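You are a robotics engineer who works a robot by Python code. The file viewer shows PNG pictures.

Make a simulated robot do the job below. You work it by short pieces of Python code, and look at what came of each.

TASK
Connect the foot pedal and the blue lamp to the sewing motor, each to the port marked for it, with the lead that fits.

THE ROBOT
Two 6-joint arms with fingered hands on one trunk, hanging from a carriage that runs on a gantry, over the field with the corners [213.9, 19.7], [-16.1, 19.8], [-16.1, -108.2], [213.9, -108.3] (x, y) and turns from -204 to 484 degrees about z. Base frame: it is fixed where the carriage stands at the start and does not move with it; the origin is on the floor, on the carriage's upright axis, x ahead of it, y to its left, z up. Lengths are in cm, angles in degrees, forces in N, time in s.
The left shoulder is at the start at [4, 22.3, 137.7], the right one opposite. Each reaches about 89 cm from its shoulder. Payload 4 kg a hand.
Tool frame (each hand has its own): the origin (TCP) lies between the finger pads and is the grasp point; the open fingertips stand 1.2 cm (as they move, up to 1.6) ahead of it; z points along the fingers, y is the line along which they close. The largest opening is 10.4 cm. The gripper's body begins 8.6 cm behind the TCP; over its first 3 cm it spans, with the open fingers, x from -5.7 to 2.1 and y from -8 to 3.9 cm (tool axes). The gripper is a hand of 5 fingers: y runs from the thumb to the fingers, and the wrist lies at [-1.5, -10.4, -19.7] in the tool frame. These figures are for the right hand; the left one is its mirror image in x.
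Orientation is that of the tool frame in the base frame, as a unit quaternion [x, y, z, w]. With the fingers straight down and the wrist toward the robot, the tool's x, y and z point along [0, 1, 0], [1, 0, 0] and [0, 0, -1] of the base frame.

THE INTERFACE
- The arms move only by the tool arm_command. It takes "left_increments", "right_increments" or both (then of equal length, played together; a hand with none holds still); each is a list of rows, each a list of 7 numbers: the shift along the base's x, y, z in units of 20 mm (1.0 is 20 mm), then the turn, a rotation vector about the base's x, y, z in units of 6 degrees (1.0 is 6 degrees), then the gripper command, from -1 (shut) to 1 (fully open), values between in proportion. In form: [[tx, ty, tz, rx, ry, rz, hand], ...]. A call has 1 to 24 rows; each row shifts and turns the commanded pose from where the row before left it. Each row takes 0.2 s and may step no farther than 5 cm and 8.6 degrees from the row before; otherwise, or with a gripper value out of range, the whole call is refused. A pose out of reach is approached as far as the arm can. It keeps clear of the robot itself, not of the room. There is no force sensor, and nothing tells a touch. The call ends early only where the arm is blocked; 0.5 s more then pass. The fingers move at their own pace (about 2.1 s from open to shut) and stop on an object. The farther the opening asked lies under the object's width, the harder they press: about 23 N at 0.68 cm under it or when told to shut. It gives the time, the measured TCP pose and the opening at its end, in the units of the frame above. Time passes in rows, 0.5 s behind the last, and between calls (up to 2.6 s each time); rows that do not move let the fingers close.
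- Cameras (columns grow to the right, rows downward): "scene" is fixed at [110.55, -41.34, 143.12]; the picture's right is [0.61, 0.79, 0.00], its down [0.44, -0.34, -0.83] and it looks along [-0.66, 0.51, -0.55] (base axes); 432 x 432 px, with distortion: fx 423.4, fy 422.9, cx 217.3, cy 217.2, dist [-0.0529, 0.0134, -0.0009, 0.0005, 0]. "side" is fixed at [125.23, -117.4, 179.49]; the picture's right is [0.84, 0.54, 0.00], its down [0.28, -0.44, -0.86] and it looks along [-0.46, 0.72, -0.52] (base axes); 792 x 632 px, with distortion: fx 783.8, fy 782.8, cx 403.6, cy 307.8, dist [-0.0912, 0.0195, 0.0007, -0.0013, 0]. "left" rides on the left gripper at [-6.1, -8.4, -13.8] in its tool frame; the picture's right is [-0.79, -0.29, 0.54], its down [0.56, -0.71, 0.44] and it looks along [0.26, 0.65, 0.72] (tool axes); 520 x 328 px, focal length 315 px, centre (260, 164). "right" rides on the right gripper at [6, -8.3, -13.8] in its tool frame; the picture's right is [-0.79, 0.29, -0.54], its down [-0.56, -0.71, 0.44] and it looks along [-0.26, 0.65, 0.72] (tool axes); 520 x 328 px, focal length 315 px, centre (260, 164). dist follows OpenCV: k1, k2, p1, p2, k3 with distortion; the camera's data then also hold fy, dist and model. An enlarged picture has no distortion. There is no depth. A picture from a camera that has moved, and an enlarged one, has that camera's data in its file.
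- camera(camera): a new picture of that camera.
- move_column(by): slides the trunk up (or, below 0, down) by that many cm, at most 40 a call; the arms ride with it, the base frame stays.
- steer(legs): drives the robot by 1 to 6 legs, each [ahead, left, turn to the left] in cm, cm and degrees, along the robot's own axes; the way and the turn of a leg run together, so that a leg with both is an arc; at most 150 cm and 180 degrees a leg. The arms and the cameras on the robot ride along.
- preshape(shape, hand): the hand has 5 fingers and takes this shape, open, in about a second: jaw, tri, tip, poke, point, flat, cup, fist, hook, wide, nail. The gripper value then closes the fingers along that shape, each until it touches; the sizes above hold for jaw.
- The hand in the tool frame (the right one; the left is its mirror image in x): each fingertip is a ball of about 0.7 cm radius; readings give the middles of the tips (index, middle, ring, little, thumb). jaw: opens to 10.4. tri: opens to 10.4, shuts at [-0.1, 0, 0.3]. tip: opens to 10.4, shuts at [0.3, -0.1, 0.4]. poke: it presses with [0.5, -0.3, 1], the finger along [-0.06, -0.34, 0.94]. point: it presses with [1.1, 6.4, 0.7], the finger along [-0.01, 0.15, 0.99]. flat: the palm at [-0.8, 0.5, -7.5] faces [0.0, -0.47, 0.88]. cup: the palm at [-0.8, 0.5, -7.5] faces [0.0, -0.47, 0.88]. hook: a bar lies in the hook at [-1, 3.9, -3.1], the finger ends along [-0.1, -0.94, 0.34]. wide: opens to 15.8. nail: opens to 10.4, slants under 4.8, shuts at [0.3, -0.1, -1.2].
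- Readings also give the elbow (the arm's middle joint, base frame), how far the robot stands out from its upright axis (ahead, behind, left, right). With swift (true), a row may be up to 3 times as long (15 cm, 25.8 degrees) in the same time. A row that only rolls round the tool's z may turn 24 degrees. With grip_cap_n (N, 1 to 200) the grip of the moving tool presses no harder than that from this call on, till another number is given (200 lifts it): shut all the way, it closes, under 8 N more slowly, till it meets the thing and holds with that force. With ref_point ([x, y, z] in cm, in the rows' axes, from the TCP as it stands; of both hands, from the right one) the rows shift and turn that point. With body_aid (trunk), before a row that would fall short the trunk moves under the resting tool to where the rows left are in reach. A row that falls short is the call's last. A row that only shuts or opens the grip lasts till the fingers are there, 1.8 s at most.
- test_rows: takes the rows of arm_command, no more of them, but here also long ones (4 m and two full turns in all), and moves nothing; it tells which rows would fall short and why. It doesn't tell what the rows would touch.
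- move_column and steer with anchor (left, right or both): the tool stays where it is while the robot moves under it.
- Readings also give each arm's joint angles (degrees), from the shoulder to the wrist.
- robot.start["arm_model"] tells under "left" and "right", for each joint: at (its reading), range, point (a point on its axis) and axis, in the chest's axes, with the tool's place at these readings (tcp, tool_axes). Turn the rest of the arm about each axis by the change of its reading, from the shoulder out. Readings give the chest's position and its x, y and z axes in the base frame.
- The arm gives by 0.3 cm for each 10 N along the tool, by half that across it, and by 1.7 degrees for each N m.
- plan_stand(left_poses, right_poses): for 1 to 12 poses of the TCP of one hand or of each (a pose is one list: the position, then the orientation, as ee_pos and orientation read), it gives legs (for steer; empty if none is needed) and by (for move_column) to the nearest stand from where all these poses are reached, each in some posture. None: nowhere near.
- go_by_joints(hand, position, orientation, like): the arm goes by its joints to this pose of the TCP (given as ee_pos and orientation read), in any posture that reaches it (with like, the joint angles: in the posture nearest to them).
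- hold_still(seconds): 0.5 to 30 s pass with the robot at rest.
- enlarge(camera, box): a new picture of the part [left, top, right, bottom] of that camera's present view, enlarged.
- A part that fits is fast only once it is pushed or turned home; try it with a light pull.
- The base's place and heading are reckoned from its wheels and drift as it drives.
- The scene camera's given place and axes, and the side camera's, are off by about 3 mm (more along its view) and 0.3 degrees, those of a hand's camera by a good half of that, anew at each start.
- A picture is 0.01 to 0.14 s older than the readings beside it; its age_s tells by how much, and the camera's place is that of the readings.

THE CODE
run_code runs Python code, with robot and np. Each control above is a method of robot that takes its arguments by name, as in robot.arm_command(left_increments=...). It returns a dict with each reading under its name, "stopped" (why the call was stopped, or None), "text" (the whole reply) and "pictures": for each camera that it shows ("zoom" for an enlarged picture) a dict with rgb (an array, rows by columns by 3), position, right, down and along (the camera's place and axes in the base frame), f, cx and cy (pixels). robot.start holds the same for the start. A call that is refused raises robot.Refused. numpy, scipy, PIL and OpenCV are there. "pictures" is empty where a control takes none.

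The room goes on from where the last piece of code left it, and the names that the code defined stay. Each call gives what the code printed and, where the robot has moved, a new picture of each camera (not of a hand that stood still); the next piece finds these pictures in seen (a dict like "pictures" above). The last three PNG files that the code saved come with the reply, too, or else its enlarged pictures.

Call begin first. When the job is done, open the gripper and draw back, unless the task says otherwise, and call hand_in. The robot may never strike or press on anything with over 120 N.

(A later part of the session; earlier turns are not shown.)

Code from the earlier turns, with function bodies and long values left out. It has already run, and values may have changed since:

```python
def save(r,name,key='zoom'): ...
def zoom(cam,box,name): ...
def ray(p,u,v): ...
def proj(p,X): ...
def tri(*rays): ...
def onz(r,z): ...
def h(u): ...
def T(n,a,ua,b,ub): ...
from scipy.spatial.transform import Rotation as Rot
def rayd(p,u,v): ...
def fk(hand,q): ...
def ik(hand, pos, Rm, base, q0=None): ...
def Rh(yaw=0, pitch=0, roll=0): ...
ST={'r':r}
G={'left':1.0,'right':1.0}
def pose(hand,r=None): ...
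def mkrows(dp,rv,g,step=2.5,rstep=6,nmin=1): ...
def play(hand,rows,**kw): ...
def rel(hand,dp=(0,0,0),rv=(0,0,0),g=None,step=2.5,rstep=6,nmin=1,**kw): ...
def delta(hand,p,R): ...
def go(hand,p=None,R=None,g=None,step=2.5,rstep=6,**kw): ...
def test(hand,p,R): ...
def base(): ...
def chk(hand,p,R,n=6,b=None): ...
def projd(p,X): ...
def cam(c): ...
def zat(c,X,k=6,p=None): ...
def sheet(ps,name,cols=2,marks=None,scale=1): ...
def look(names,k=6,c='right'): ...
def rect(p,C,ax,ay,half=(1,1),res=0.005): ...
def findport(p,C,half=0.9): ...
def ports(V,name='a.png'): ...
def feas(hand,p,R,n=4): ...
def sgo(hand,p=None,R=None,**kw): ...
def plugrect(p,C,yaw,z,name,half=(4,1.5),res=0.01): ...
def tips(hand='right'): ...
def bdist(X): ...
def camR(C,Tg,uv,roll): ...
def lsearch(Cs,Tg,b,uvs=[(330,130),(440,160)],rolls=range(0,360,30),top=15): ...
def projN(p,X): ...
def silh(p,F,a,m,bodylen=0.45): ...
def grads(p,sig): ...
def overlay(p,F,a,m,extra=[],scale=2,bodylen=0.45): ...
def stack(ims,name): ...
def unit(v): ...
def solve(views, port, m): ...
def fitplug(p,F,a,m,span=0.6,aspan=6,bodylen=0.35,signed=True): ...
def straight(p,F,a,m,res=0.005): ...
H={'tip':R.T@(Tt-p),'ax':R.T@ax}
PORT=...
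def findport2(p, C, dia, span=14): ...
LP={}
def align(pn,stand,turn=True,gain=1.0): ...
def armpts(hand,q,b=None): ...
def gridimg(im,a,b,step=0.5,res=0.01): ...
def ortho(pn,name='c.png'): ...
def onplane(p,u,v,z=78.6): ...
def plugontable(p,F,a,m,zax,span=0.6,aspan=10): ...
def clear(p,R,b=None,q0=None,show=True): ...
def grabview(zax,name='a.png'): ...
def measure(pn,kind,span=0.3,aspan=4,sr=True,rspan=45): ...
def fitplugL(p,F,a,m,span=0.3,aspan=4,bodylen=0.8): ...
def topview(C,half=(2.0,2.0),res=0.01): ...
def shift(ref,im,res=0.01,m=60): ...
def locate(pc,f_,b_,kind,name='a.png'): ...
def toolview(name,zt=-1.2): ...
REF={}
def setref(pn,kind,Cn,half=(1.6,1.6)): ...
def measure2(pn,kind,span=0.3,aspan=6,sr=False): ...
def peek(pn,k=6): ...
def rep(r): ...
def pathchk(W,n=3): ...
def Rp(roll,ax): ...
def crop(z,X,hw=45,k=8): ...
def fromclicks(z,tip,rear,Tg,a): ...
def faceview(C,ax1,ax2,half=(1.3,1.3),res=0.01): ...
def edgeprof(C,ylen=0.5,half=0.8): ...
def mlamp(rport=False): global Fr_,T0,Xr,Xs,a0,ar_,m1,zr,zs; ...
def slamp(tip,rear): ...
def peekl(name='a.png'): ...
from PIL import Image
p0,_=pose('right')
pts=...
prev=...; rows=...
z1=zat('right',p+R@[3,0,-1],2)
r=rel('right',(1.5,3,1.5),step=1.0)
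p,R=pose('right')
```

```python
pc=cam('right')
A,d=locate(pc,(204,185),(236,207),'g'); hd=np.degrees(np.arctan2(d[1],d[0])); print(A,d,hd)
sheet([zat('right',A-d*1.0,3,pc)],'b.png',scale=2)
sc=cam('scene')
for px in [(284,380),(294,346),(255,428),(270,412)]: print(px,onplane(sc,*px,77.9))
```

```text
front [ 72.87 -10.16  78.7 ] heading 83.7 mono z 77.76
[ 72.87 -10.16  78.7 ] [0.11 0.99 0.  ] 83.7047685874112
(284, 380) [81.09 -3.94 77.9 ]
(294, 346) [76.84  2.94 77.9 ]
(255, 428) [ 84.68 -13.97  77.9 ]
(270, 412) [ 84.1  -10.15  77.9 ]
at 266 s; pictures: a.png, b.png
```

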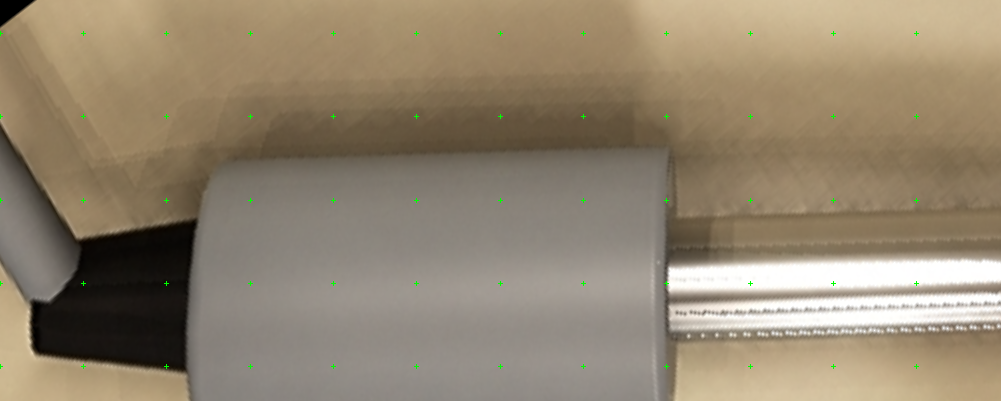

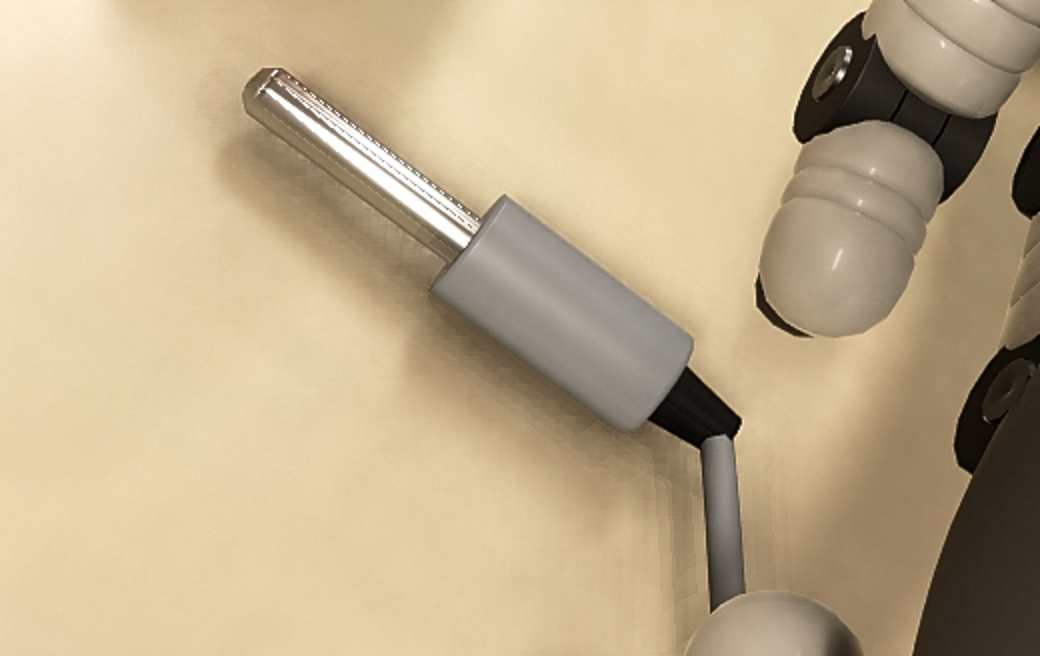

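```python
A=np.array([73.32,-10.21,78.7]); hd=85.0; d=np.array([np.cos(np.radians(hd)),np.sin(np.radians(hd)),0])
ST['r']=robot.preshape(shape='tri',hand='right'); G['right']=1
r=rel('right',(0,0,0),g=-0.5,nmin=1,grip_cap_n=200)
Rg=Rh(hd-90,5,0); pg=A-d*1.65; pg[2]=81.2
clear(pg,Rg)
r=go('right',pg,Rg,step=1.0,rstep=3); rep(r)
ax_,ay_=grabview(78.7)
```

```text
[-32.  52.   0.  90.  12. -69. 124.] e 0.00 m 34 lamp 19.2 w3 other 5.9 knuck 5 wfore [ 58.1 -17.   97.3]
right at [73.2, -11.9, 81.27] err [-0.02  0.05 -0.07] [ 0.04 -0.14 -0.05] w 2.65
[73.2, -11.9, 81.27] [0.79, 1.98, 0.43] [0.04, -2.11, 0.28] 2.65
tcp [ 73.2  -11.9   81.27] origin px 375.0 312.5 125 px/cm [[0.79, 1.98, 0.43], [-1.0, 1.94, 0.41], [-2.56, -0.65, -5.47], [-4.24, -0.84, -6.16], [0.04, -2.11, 0.28]]
at 271 s; pictures: scene, right, side, a.png
```

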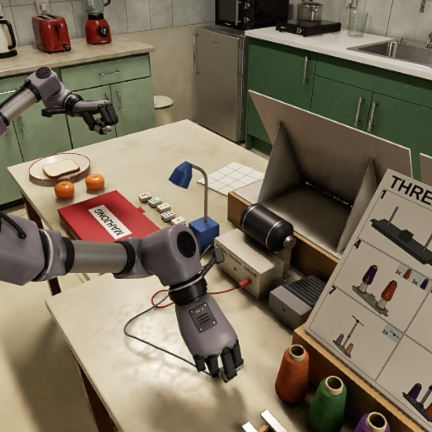

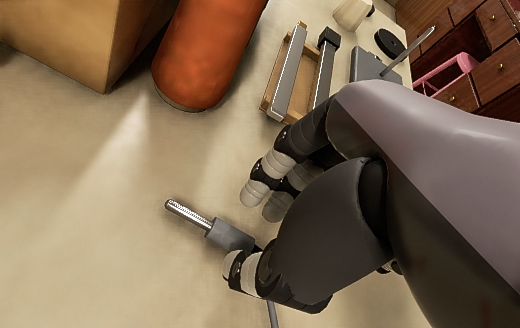

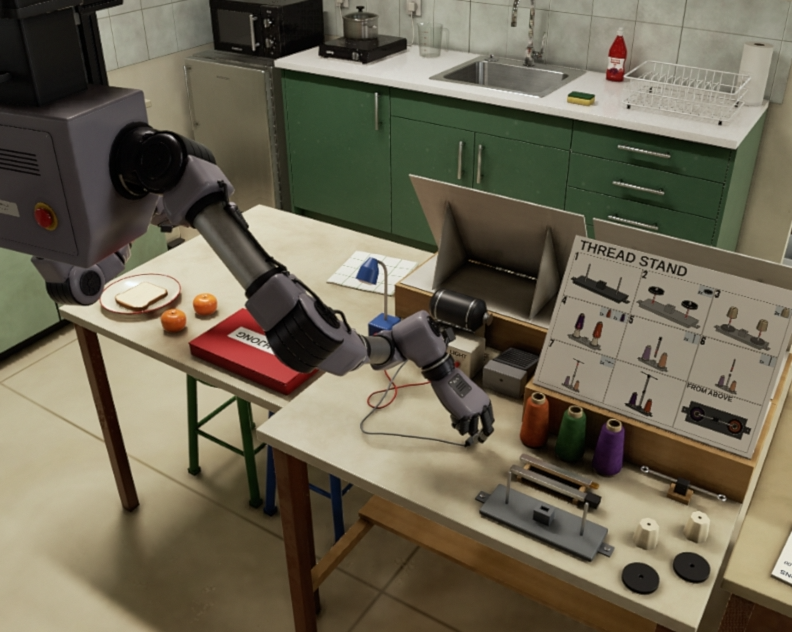

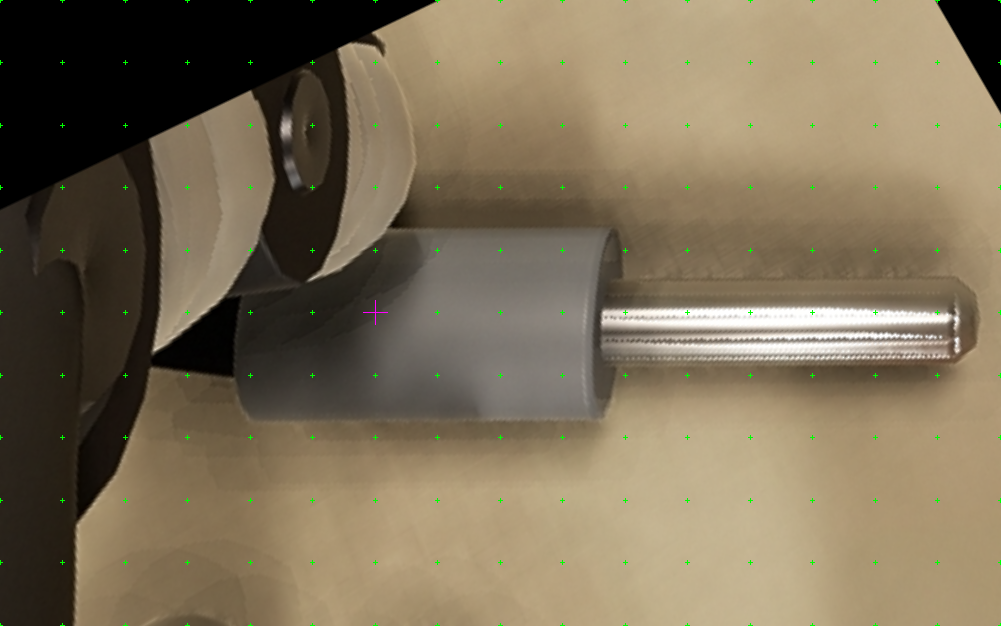

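```python
p,R=pose('right'); tg=p+ax_*0.17+ay_*0.05; tg[2]=79.5
r=go('right',tg,Rg,step=0.5); rep(r)
ax_,ay_=grabview(78.7)
```

```text
right at [73.24, -11.6, 79.32] err [ 0.02 -0.13  0.18] [ 0.12 -0.21 -0.3 ] w 2.65
[73.24, -11.6, 79.32] [0.79, 1.98, 0.43] [0.04, -2.11, 0.28] 2.65
tcp [ 73.24 -11.6   79.32] origin px 375.0 312.5 125 px/cm [[0.79, 1.98, 0.43], [-1.0, 1.94, 0.41], [-2.56, -0.65, -5.47], [-4.24, -0.84, -6.16], [0.04, -2.11, 0.28]]
at 272 s; pictures: scene, right, side, a.png
```

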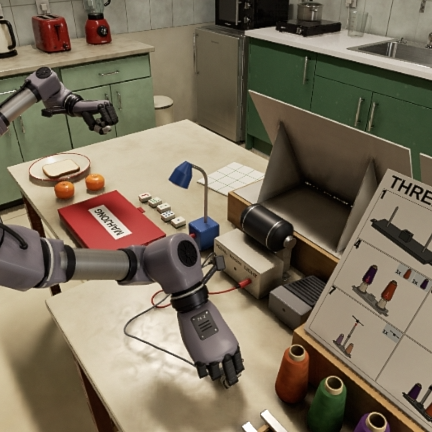

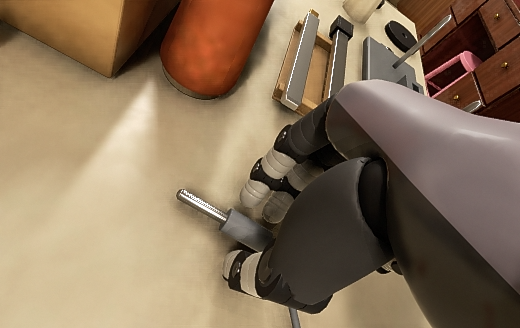

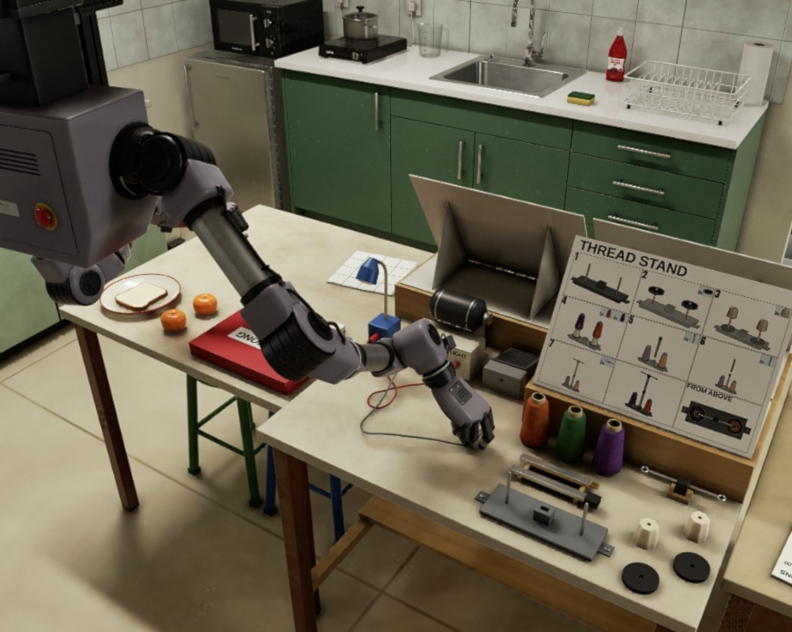

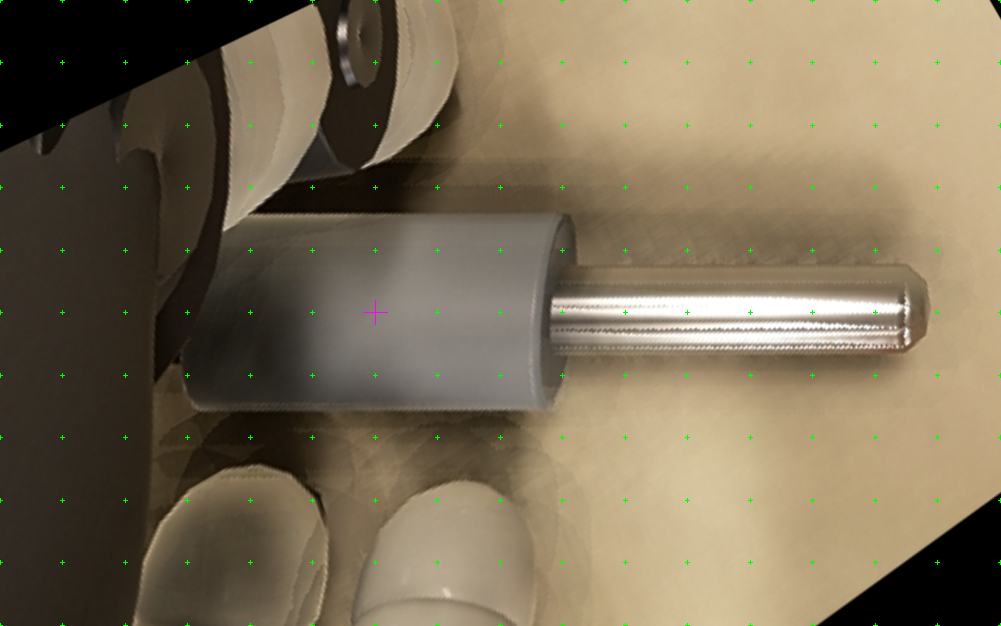

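```python
r=rel('right',-ax_*0.2+np.array([0,0,-0.25]),nmin=2); rep(r)
ax_,ay_=grabview(78.7,'b.png')
```

```text
[73.15, -11.86, 79.37] [0.79, 1.98, 0.43] [0.04, -2.11, 0.28] 2.65
tcp [ 73.15 -11.86  79.37] origin px 375.0 312.5 125 px/cm [[0.79, 1.98, 0.43], [-1.0, 1.94, 0.41], [-2.56, -0.65, -5.47], [-4.24, -0.84, -6.16], [0.04, -2.11, 0.28]]
at 273 s; pictures: scene, side, b.png
```

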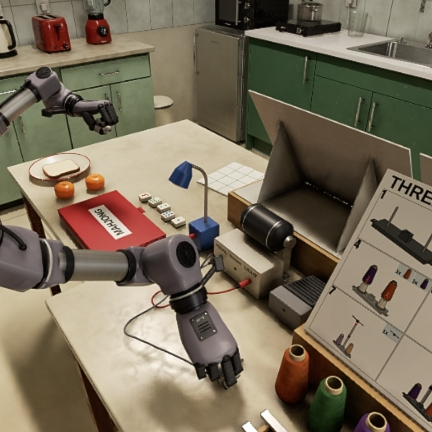

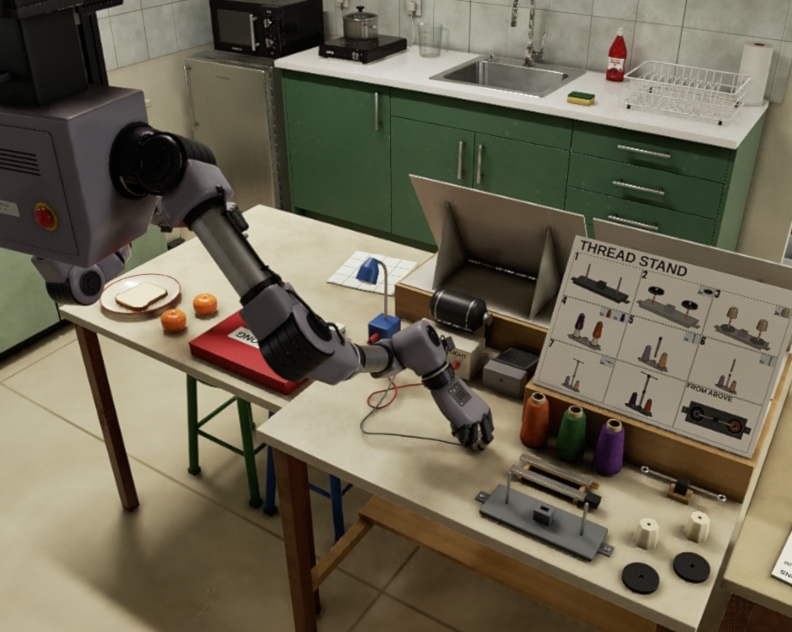

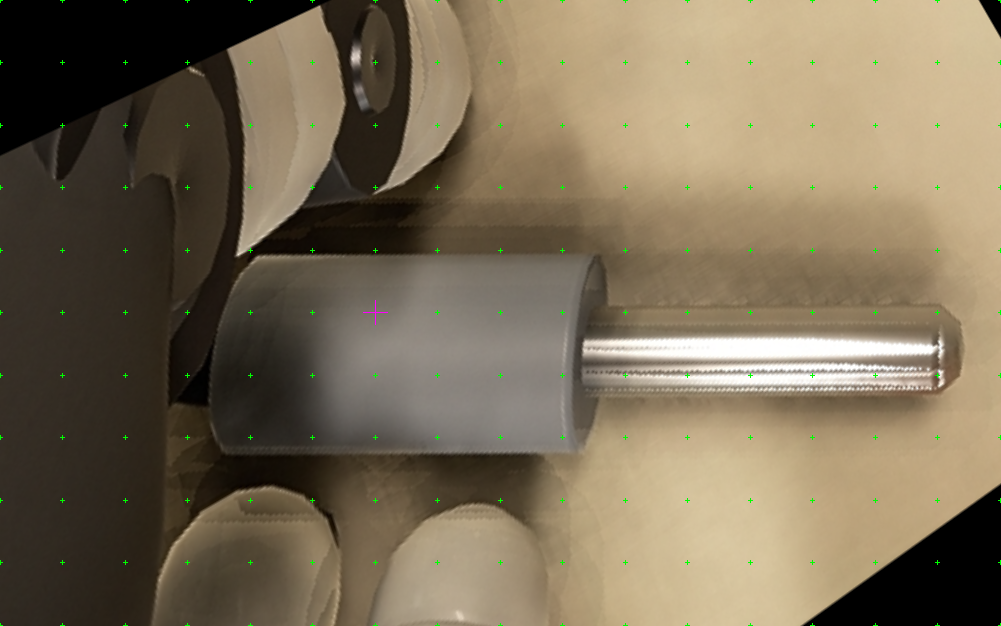

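```python
r=rel('right',(0,0,-0.1),nmin=1)
r=rel('right',(0,0,0),g=-1,nmin=3); rep(r)
ax_,ay_=grabview(78.7,'b.png')
r=rel('right',(0,0,2.5),step=0.7); rep(r)
p,R=pose('right')
sheet([zat('right',p+R@[1.5,0,0.7],3),zat('side',p,6),zat('scene',p,5),zat('left',p,5)],'a.png')
```

```text
[72.99, -11.85, 79.13] [0.62, 1.17, 0.47] [-0.04, -1.09, 0.17] 0.86
tcp [ 72.99 -11.85  79.13] origin px 375.0 312.5 125 px/cm [[0.62, 1.17, 0.47], [-1.04, 1.21, 0.31], [-2.66, -0.62, -6.33], [-4.16, -0.8, -6.79], [-0.04, -1.09, 0.17]]
[73.23, -11.95, 81.62] [0.62, 1.17, 0.47] [-0.04, -1.09, 0.17] 0.85
outside left 563.3048517750649 77.08740838102094
at 277 s; pictures: scene, right, side, b.png, a.png
```

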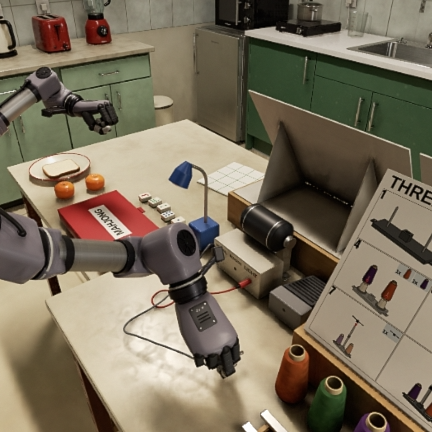

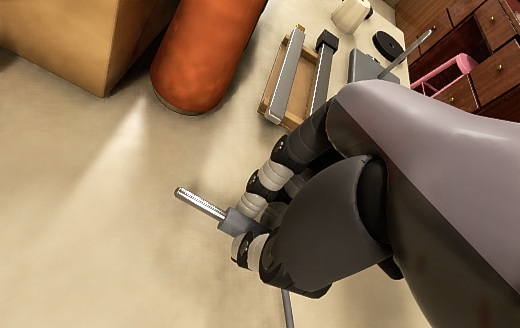

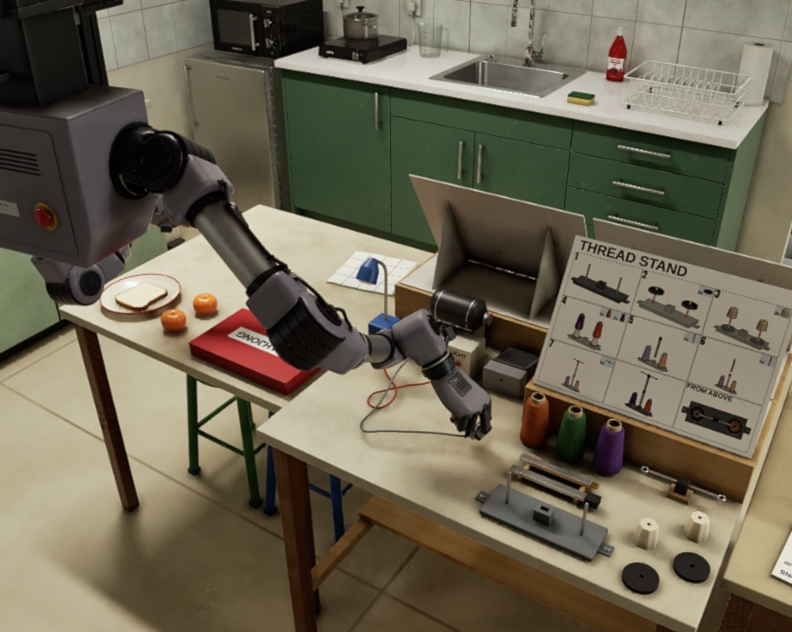

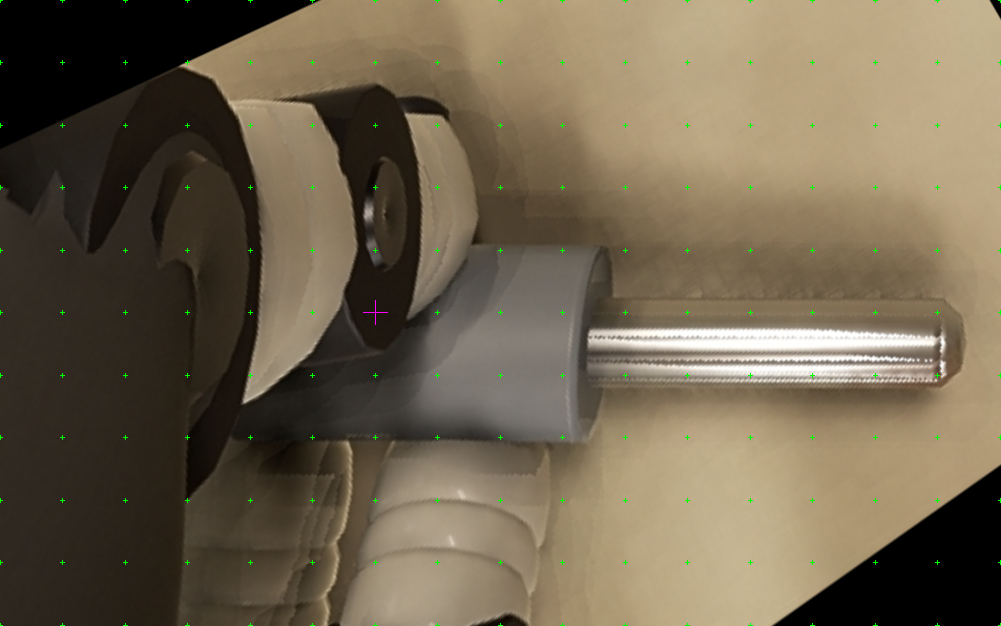

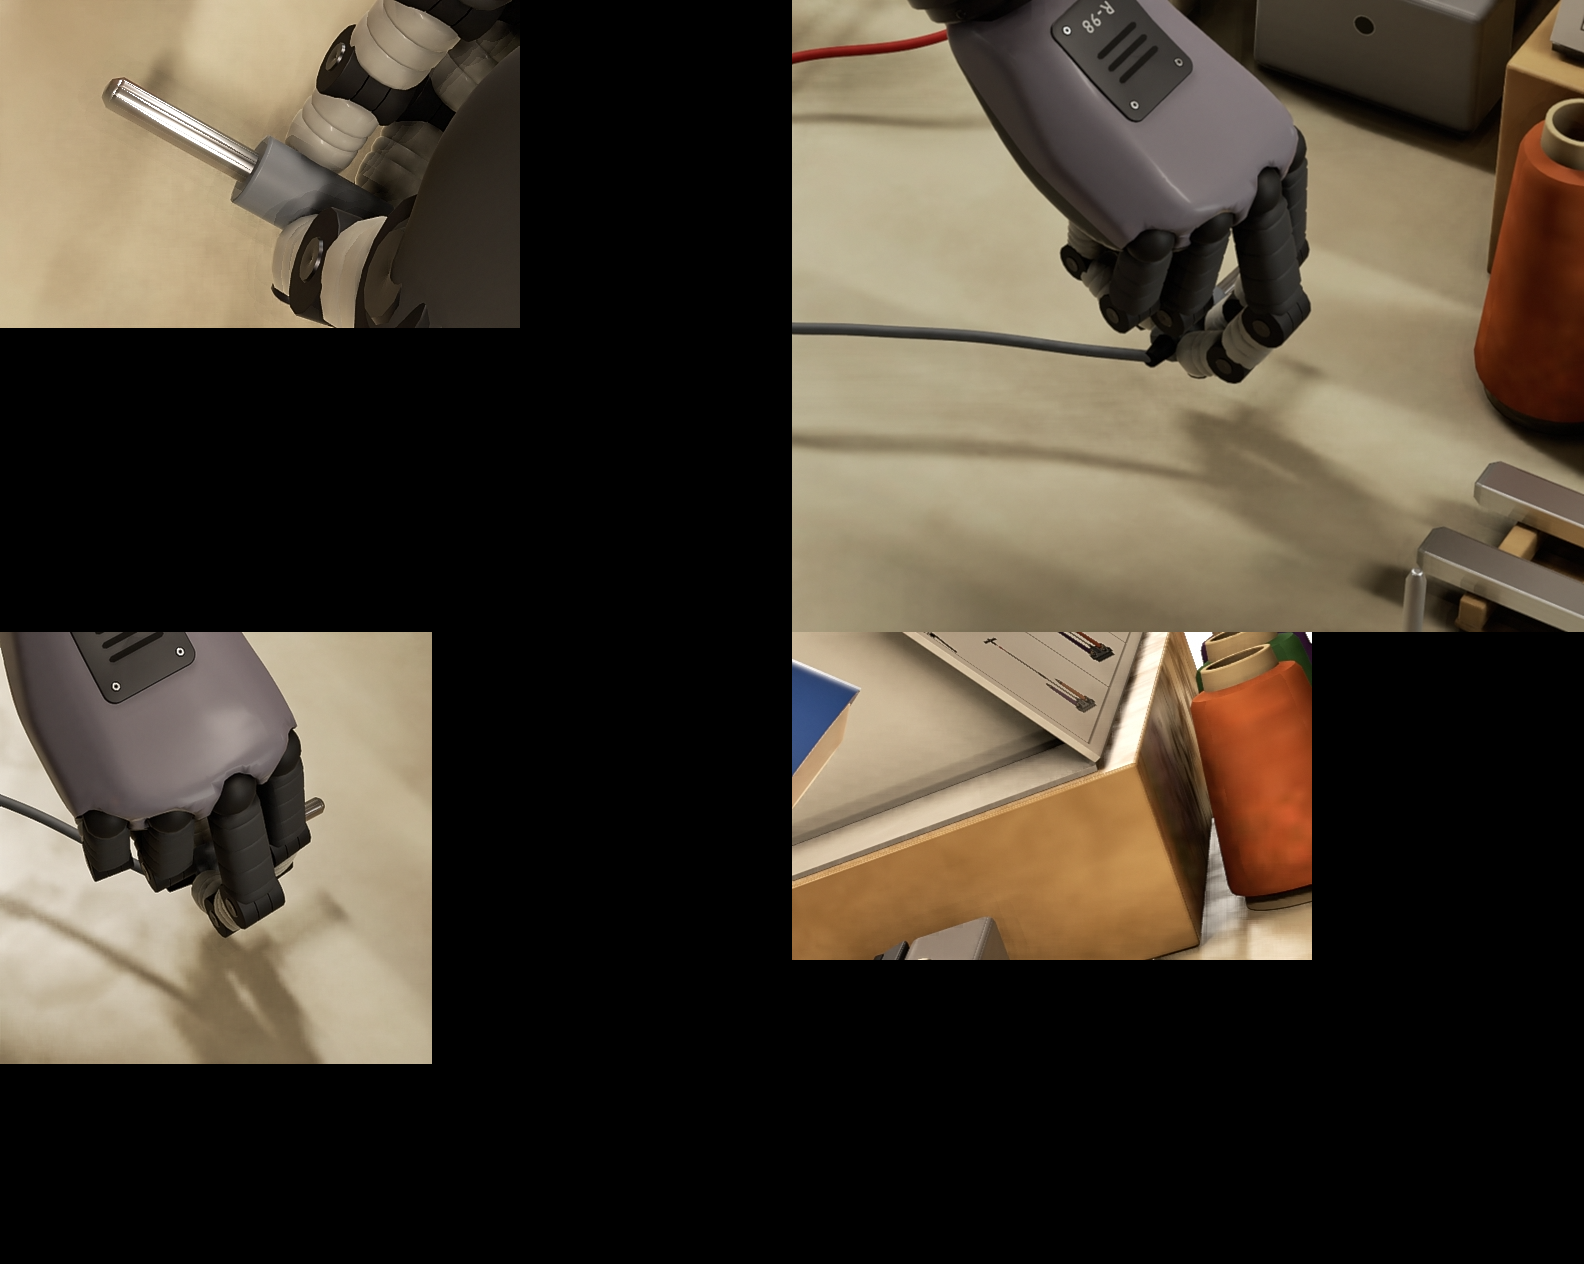

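```python
H['tip']=np.array([4.6,0.05,1.05]); H['ax']=unit([1,-0.01,0.09])
print(PORT['ped'],LP.keys())
for roll in (0,5,10,15):
    Rr=Rp(roll,H['ax']); clear(PORT['ped']+[0,3.0,0]-Rr@H['tip'],Rr)
Rr=Rp(6,H['ax']); ps=PORT['ped']+[0,-3.0,0]-Rr@H['tip']; print(ps)
pathchk([(ps,Rr)],4)
r=go('right',ps,Rr,step=1.2,rstep=3); rep(r)
pl=cam('left'); pc=cam('right')
sheet([zat('right',PORT['ped']+[0,-3,0],3,pc),zat('left',PORT['ped']+[0,-3,0],6,pl),zat('scene',PORT['ped']+[0,-3,0],6),zat('side',PORT['ped']+[0,-3,0],6)],'a.png')
```

```text
[71.1  5.3 81.6] dict_keys(['mP', 'mL'])
[  6.  36.   0.  66.  -1. -72.  98.] e 0.00 m 43 lamp 8.9 w3 other 3.1 cam 1 wfore [55.6  0.  98. ]
[  6.  39.   0.  66.   6. -72.  95.] e 0.00 m 43 lamp 10.4 w3 other 3.7 cam 1 wfore [57.   0.3 99.3]
[  6.  41.   0.  66.  14. -72.  93.] e 0.00 m 43 lamp 12.1 w3 other 3.8 knuck 4 wfore [ 58.6   0.6 100.4]
[  7.  43.   0.  64.  21. -72.  90.] e 0.00 m 43 lamp 14.0 w3 other 3.1 knuck 4 wfore [ 60.3   0.9 101.5]
[71.07 -2.37 82.24]
ik err 0.0 margin 38.0 lamp [17.5 15.7 14.1 12.8] other [5.2 5.3 5.6 5.2]
right at [71.11, -2.6, 82.34] err [-0.04  0.23 -0.1 ] [-0.08  0.32  0.07] w 0.85
[71.11, -2.6, 82.34] [0.62, 1.17, 0.47] [-0.04, -1.09, 0.17] 0.85
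at 279 s; pictures: scene, right, side, a.png
```

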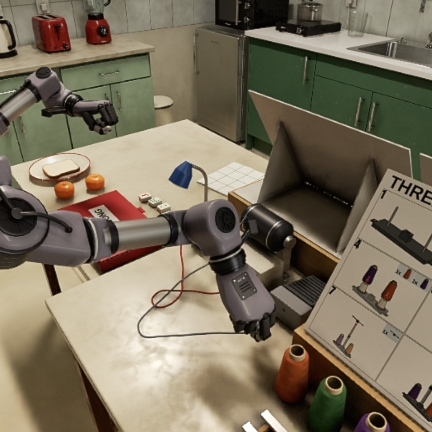

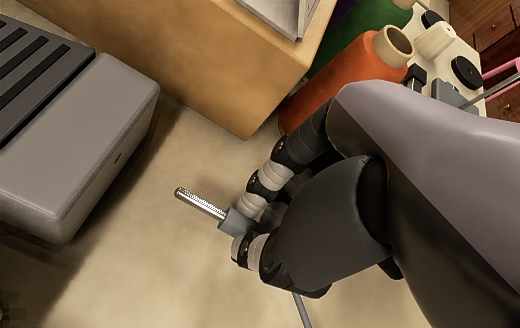

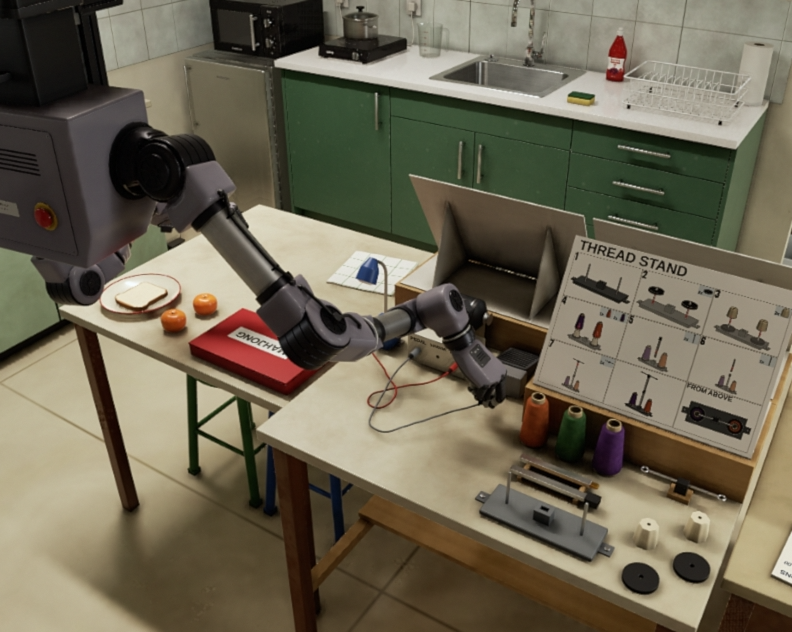

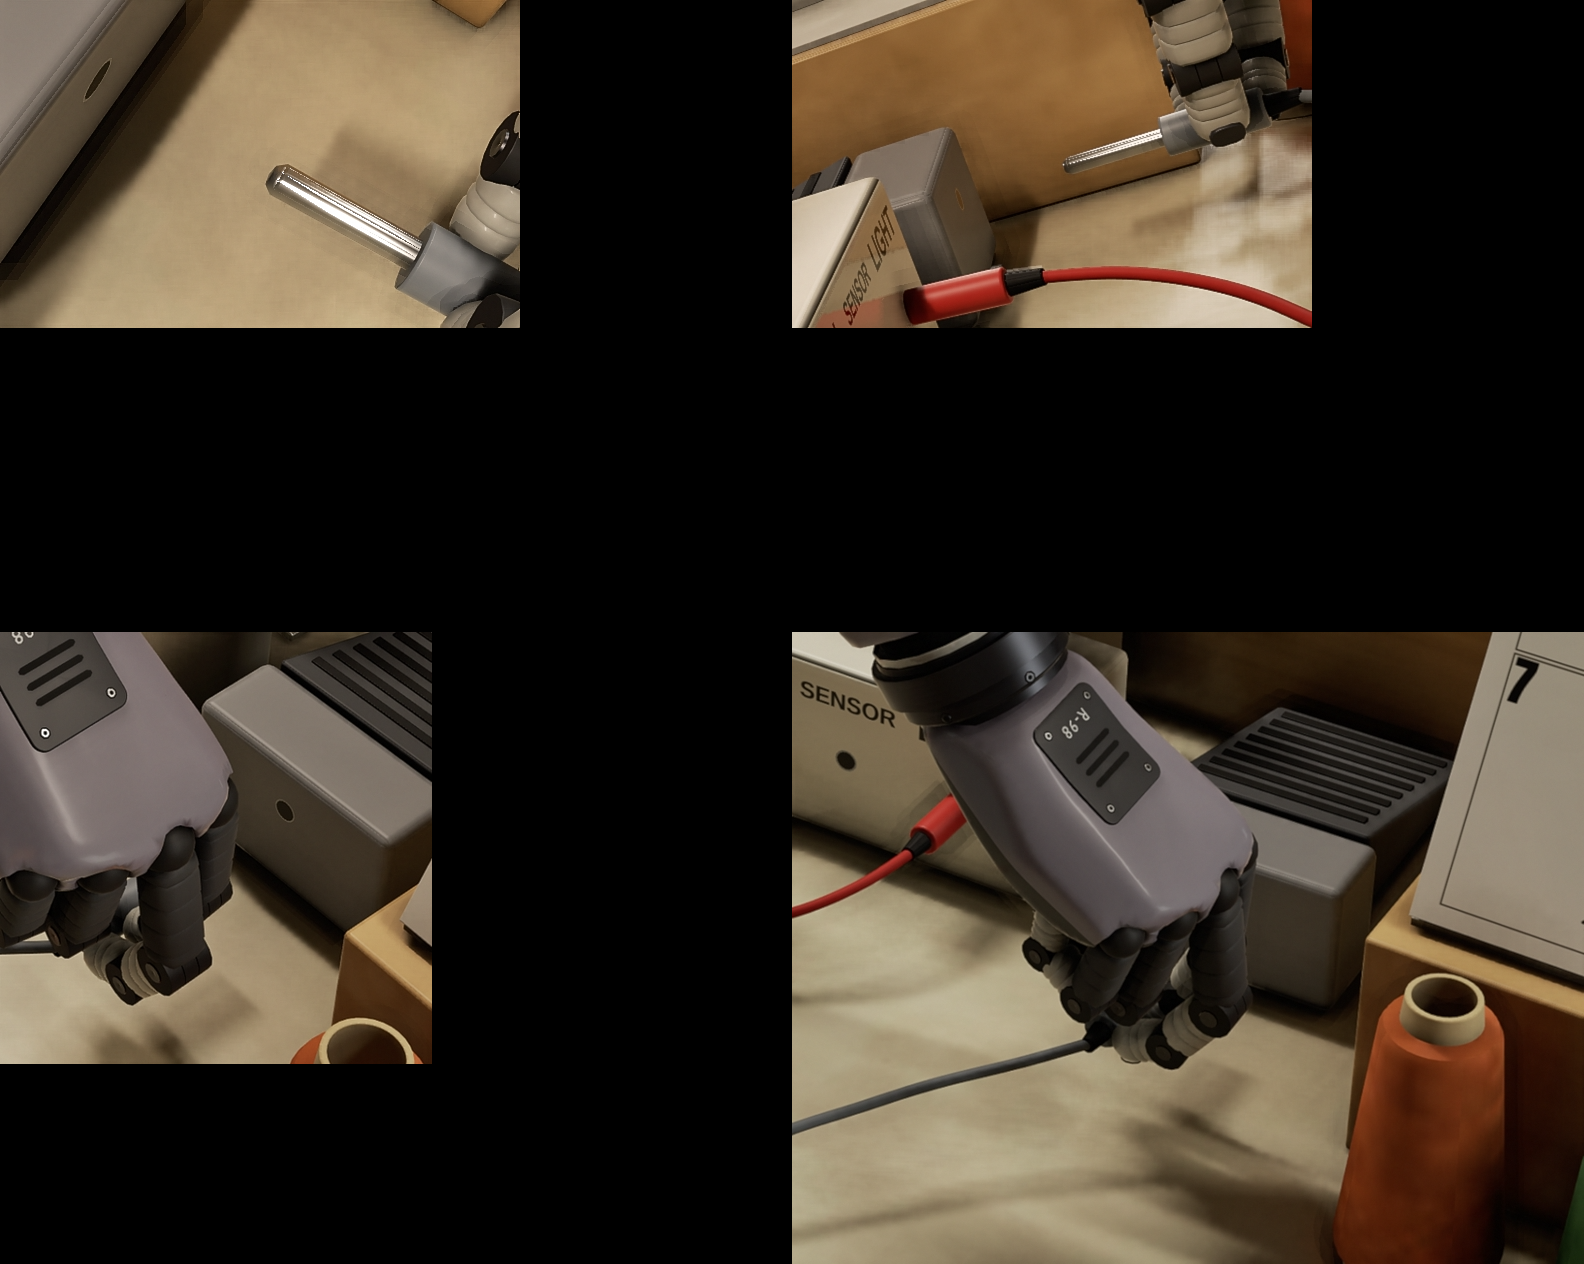

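```python
LP['ped']=PORT['ped']+(LP['mL']-PORT['mL'])
print(LP)
sheet([zat('left',LP['ped']+[0,-2,0],8,pl),zat('right',PORT['ped'],6,pc)],'c.png',marks=[[LP['ped']],[PORT['ped']]],scale=1.5)
Tt,ax=measure('ped','g'); print(Tt,ax)
```

```text
{'mP': array([50.5 ,  5.69, 81.44]), 'mL': array([60.49,  5.58, 81.33]), 'ped': array([71.09,  5.18, 81.48])}
tip-port [-0.01 -3.32  0.05] yaw(+left) -0.7 pitch(+up) -0.8 res [0.0, 0.0] [0.03, 0.03]
  right sees port off [-0.1   0.05 -0.04] tool tip [ 4.5  -0.01  1.11] [0.99 0.   0.1 ] mono [ 4.53 -0.01  1.32] w 0.85
[71.09  1.98 81.65] [ 0.01  1.   -0.01]
at 279 s; pictures: c.png, a.png, b.png
```

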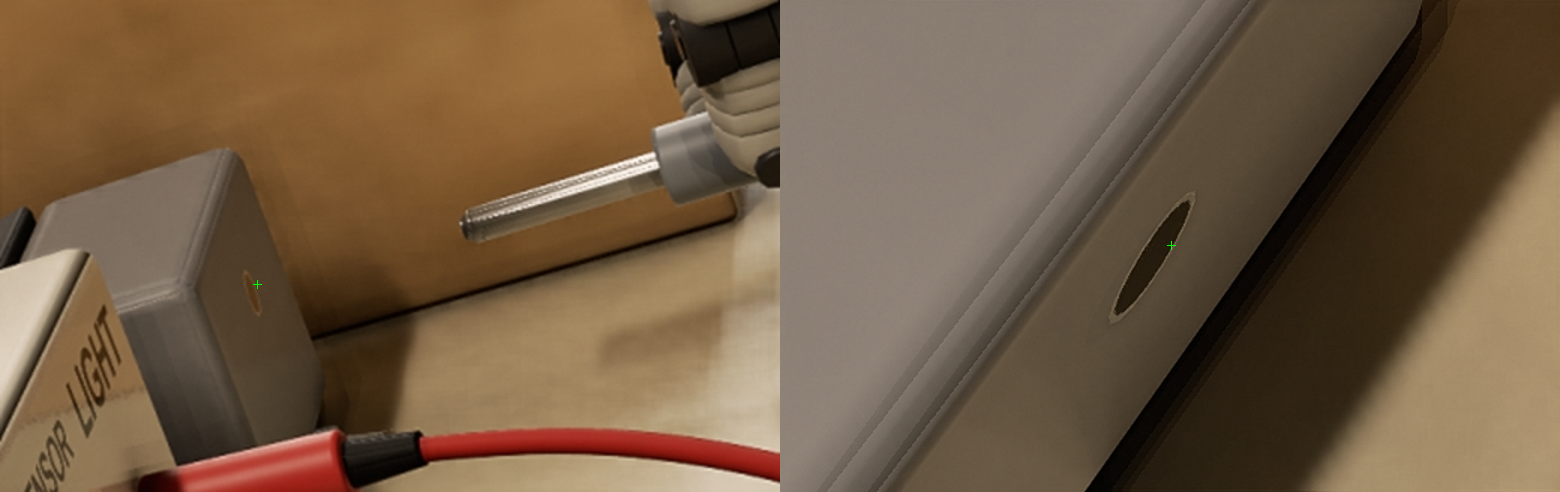

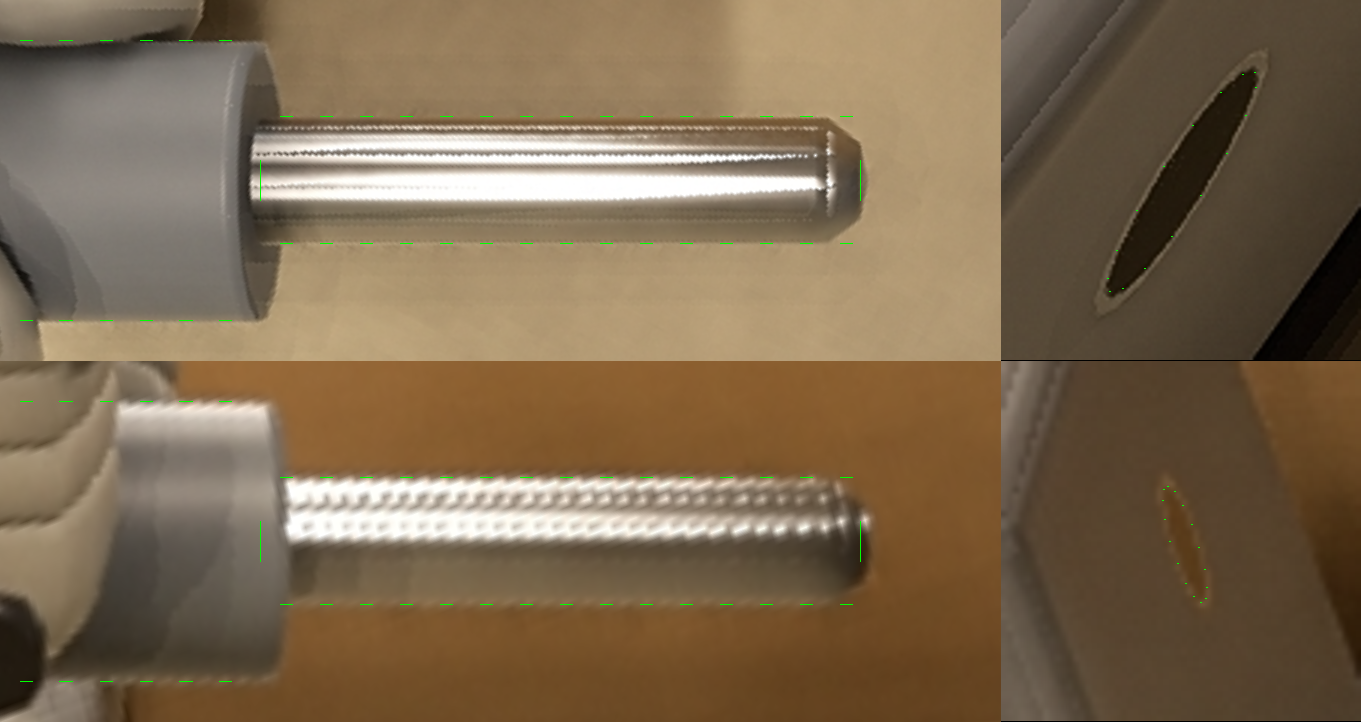

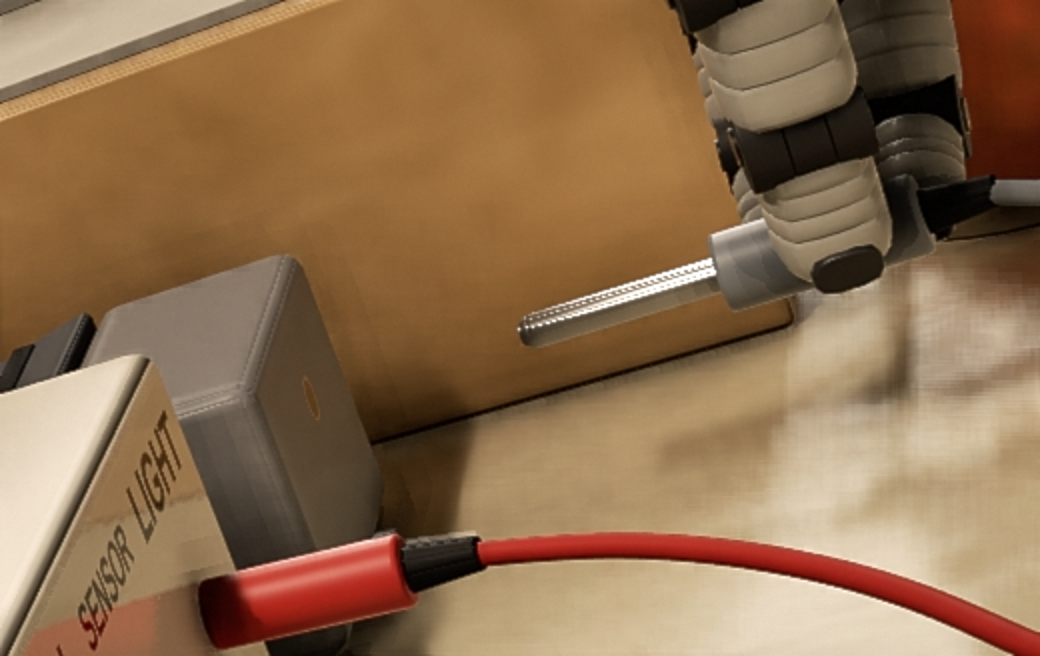

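```python
pc=cam('right'); z=zat('right',[71,6.3,83.3],1.6,pc)
im,a_,b_=rect(z,np.array([71.1,6.3,83.3]),[1,0,0],[0,-1,0],(5.5,3),0.01); gridimg(im,a_,b_,res=0.01).save('a.png')
setref('ped','g',[67.6,6.3,83.3]); Image.fromarray(REF['ped']['im']).save('b.png')
```

```text
at 279 s; pictures: a.png, b.png
```

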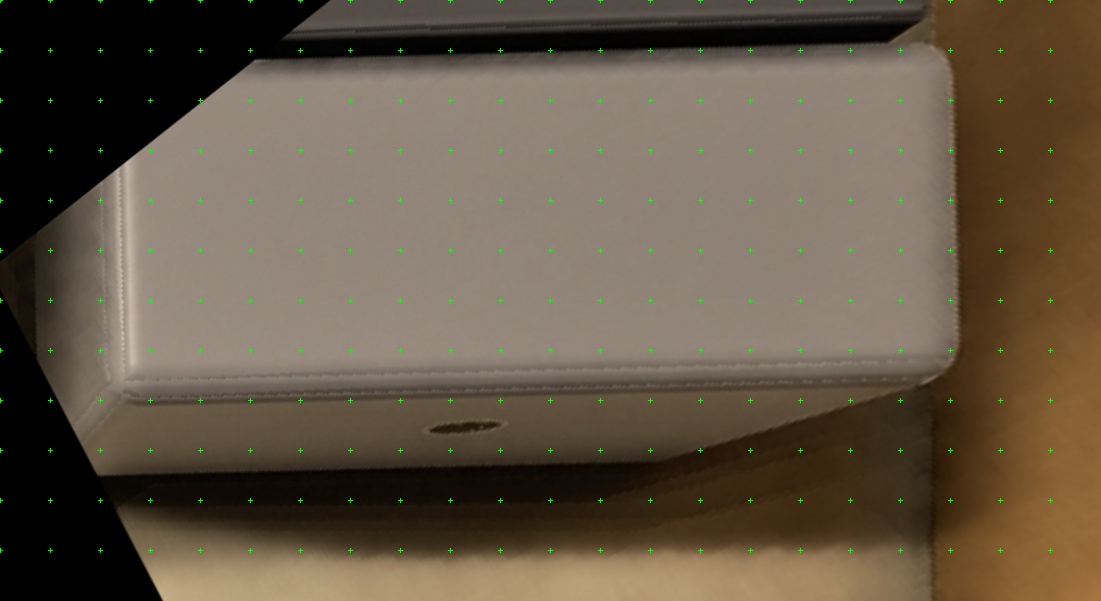

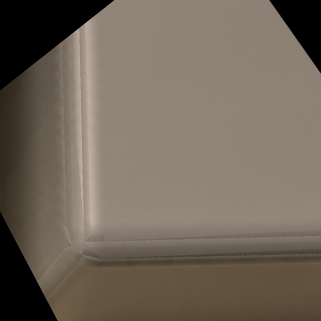

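```python
AXP=np.array([-np.sin(np.radians(1.4)),np.cos(np.radians(1.4)),0])
def alignP(stand,turn=True,gain=1.0):
    Tt,ax=H['last']; p,R=pose('right'); H['tip'],H['ax']=H['new']
    rv=np.cross(ax,AXP) if turn else np.zeros(3)
    tgt=PORT['ped']-AXP*stand; pn_=Tt+(tgt-Tt)*gain+Rot.from_rotvec(rv).apply(p-Tt)
    r=rel('right',pn_-p,np.degrees(rv),step=0.8,rstep=2,nmin=2); print('moved',pn_-p,np.degrees(rv),'now',r['right_ee_pos'],'wanted',pn_)
alignP(1.5)
measure2('ped','g',sr=True)
```

```text
moved [ 0.22  1.82 -0.11] [0.85 0.02 2.12] now [71.24, -0.47, 82.06] wanted [71.33 -0.78 82.23]
left port moved [-0.    0.14  0.08]
tip-port [-0.45 -1.41  0.07] yaw(+left) 0.9 pitch(+up) -0.5 res [0.04, 0.04] [0.01, 0.01]
  corner shift [0.1  0.11] 0.95 tool tip [ 4.31 -0.44  0.88] [0.99 0.01 0.11] mono [ 4.35 -0.11  1.53] w 0.86
at 280 s; pictures: scene, right, side, a.png, b.png
```

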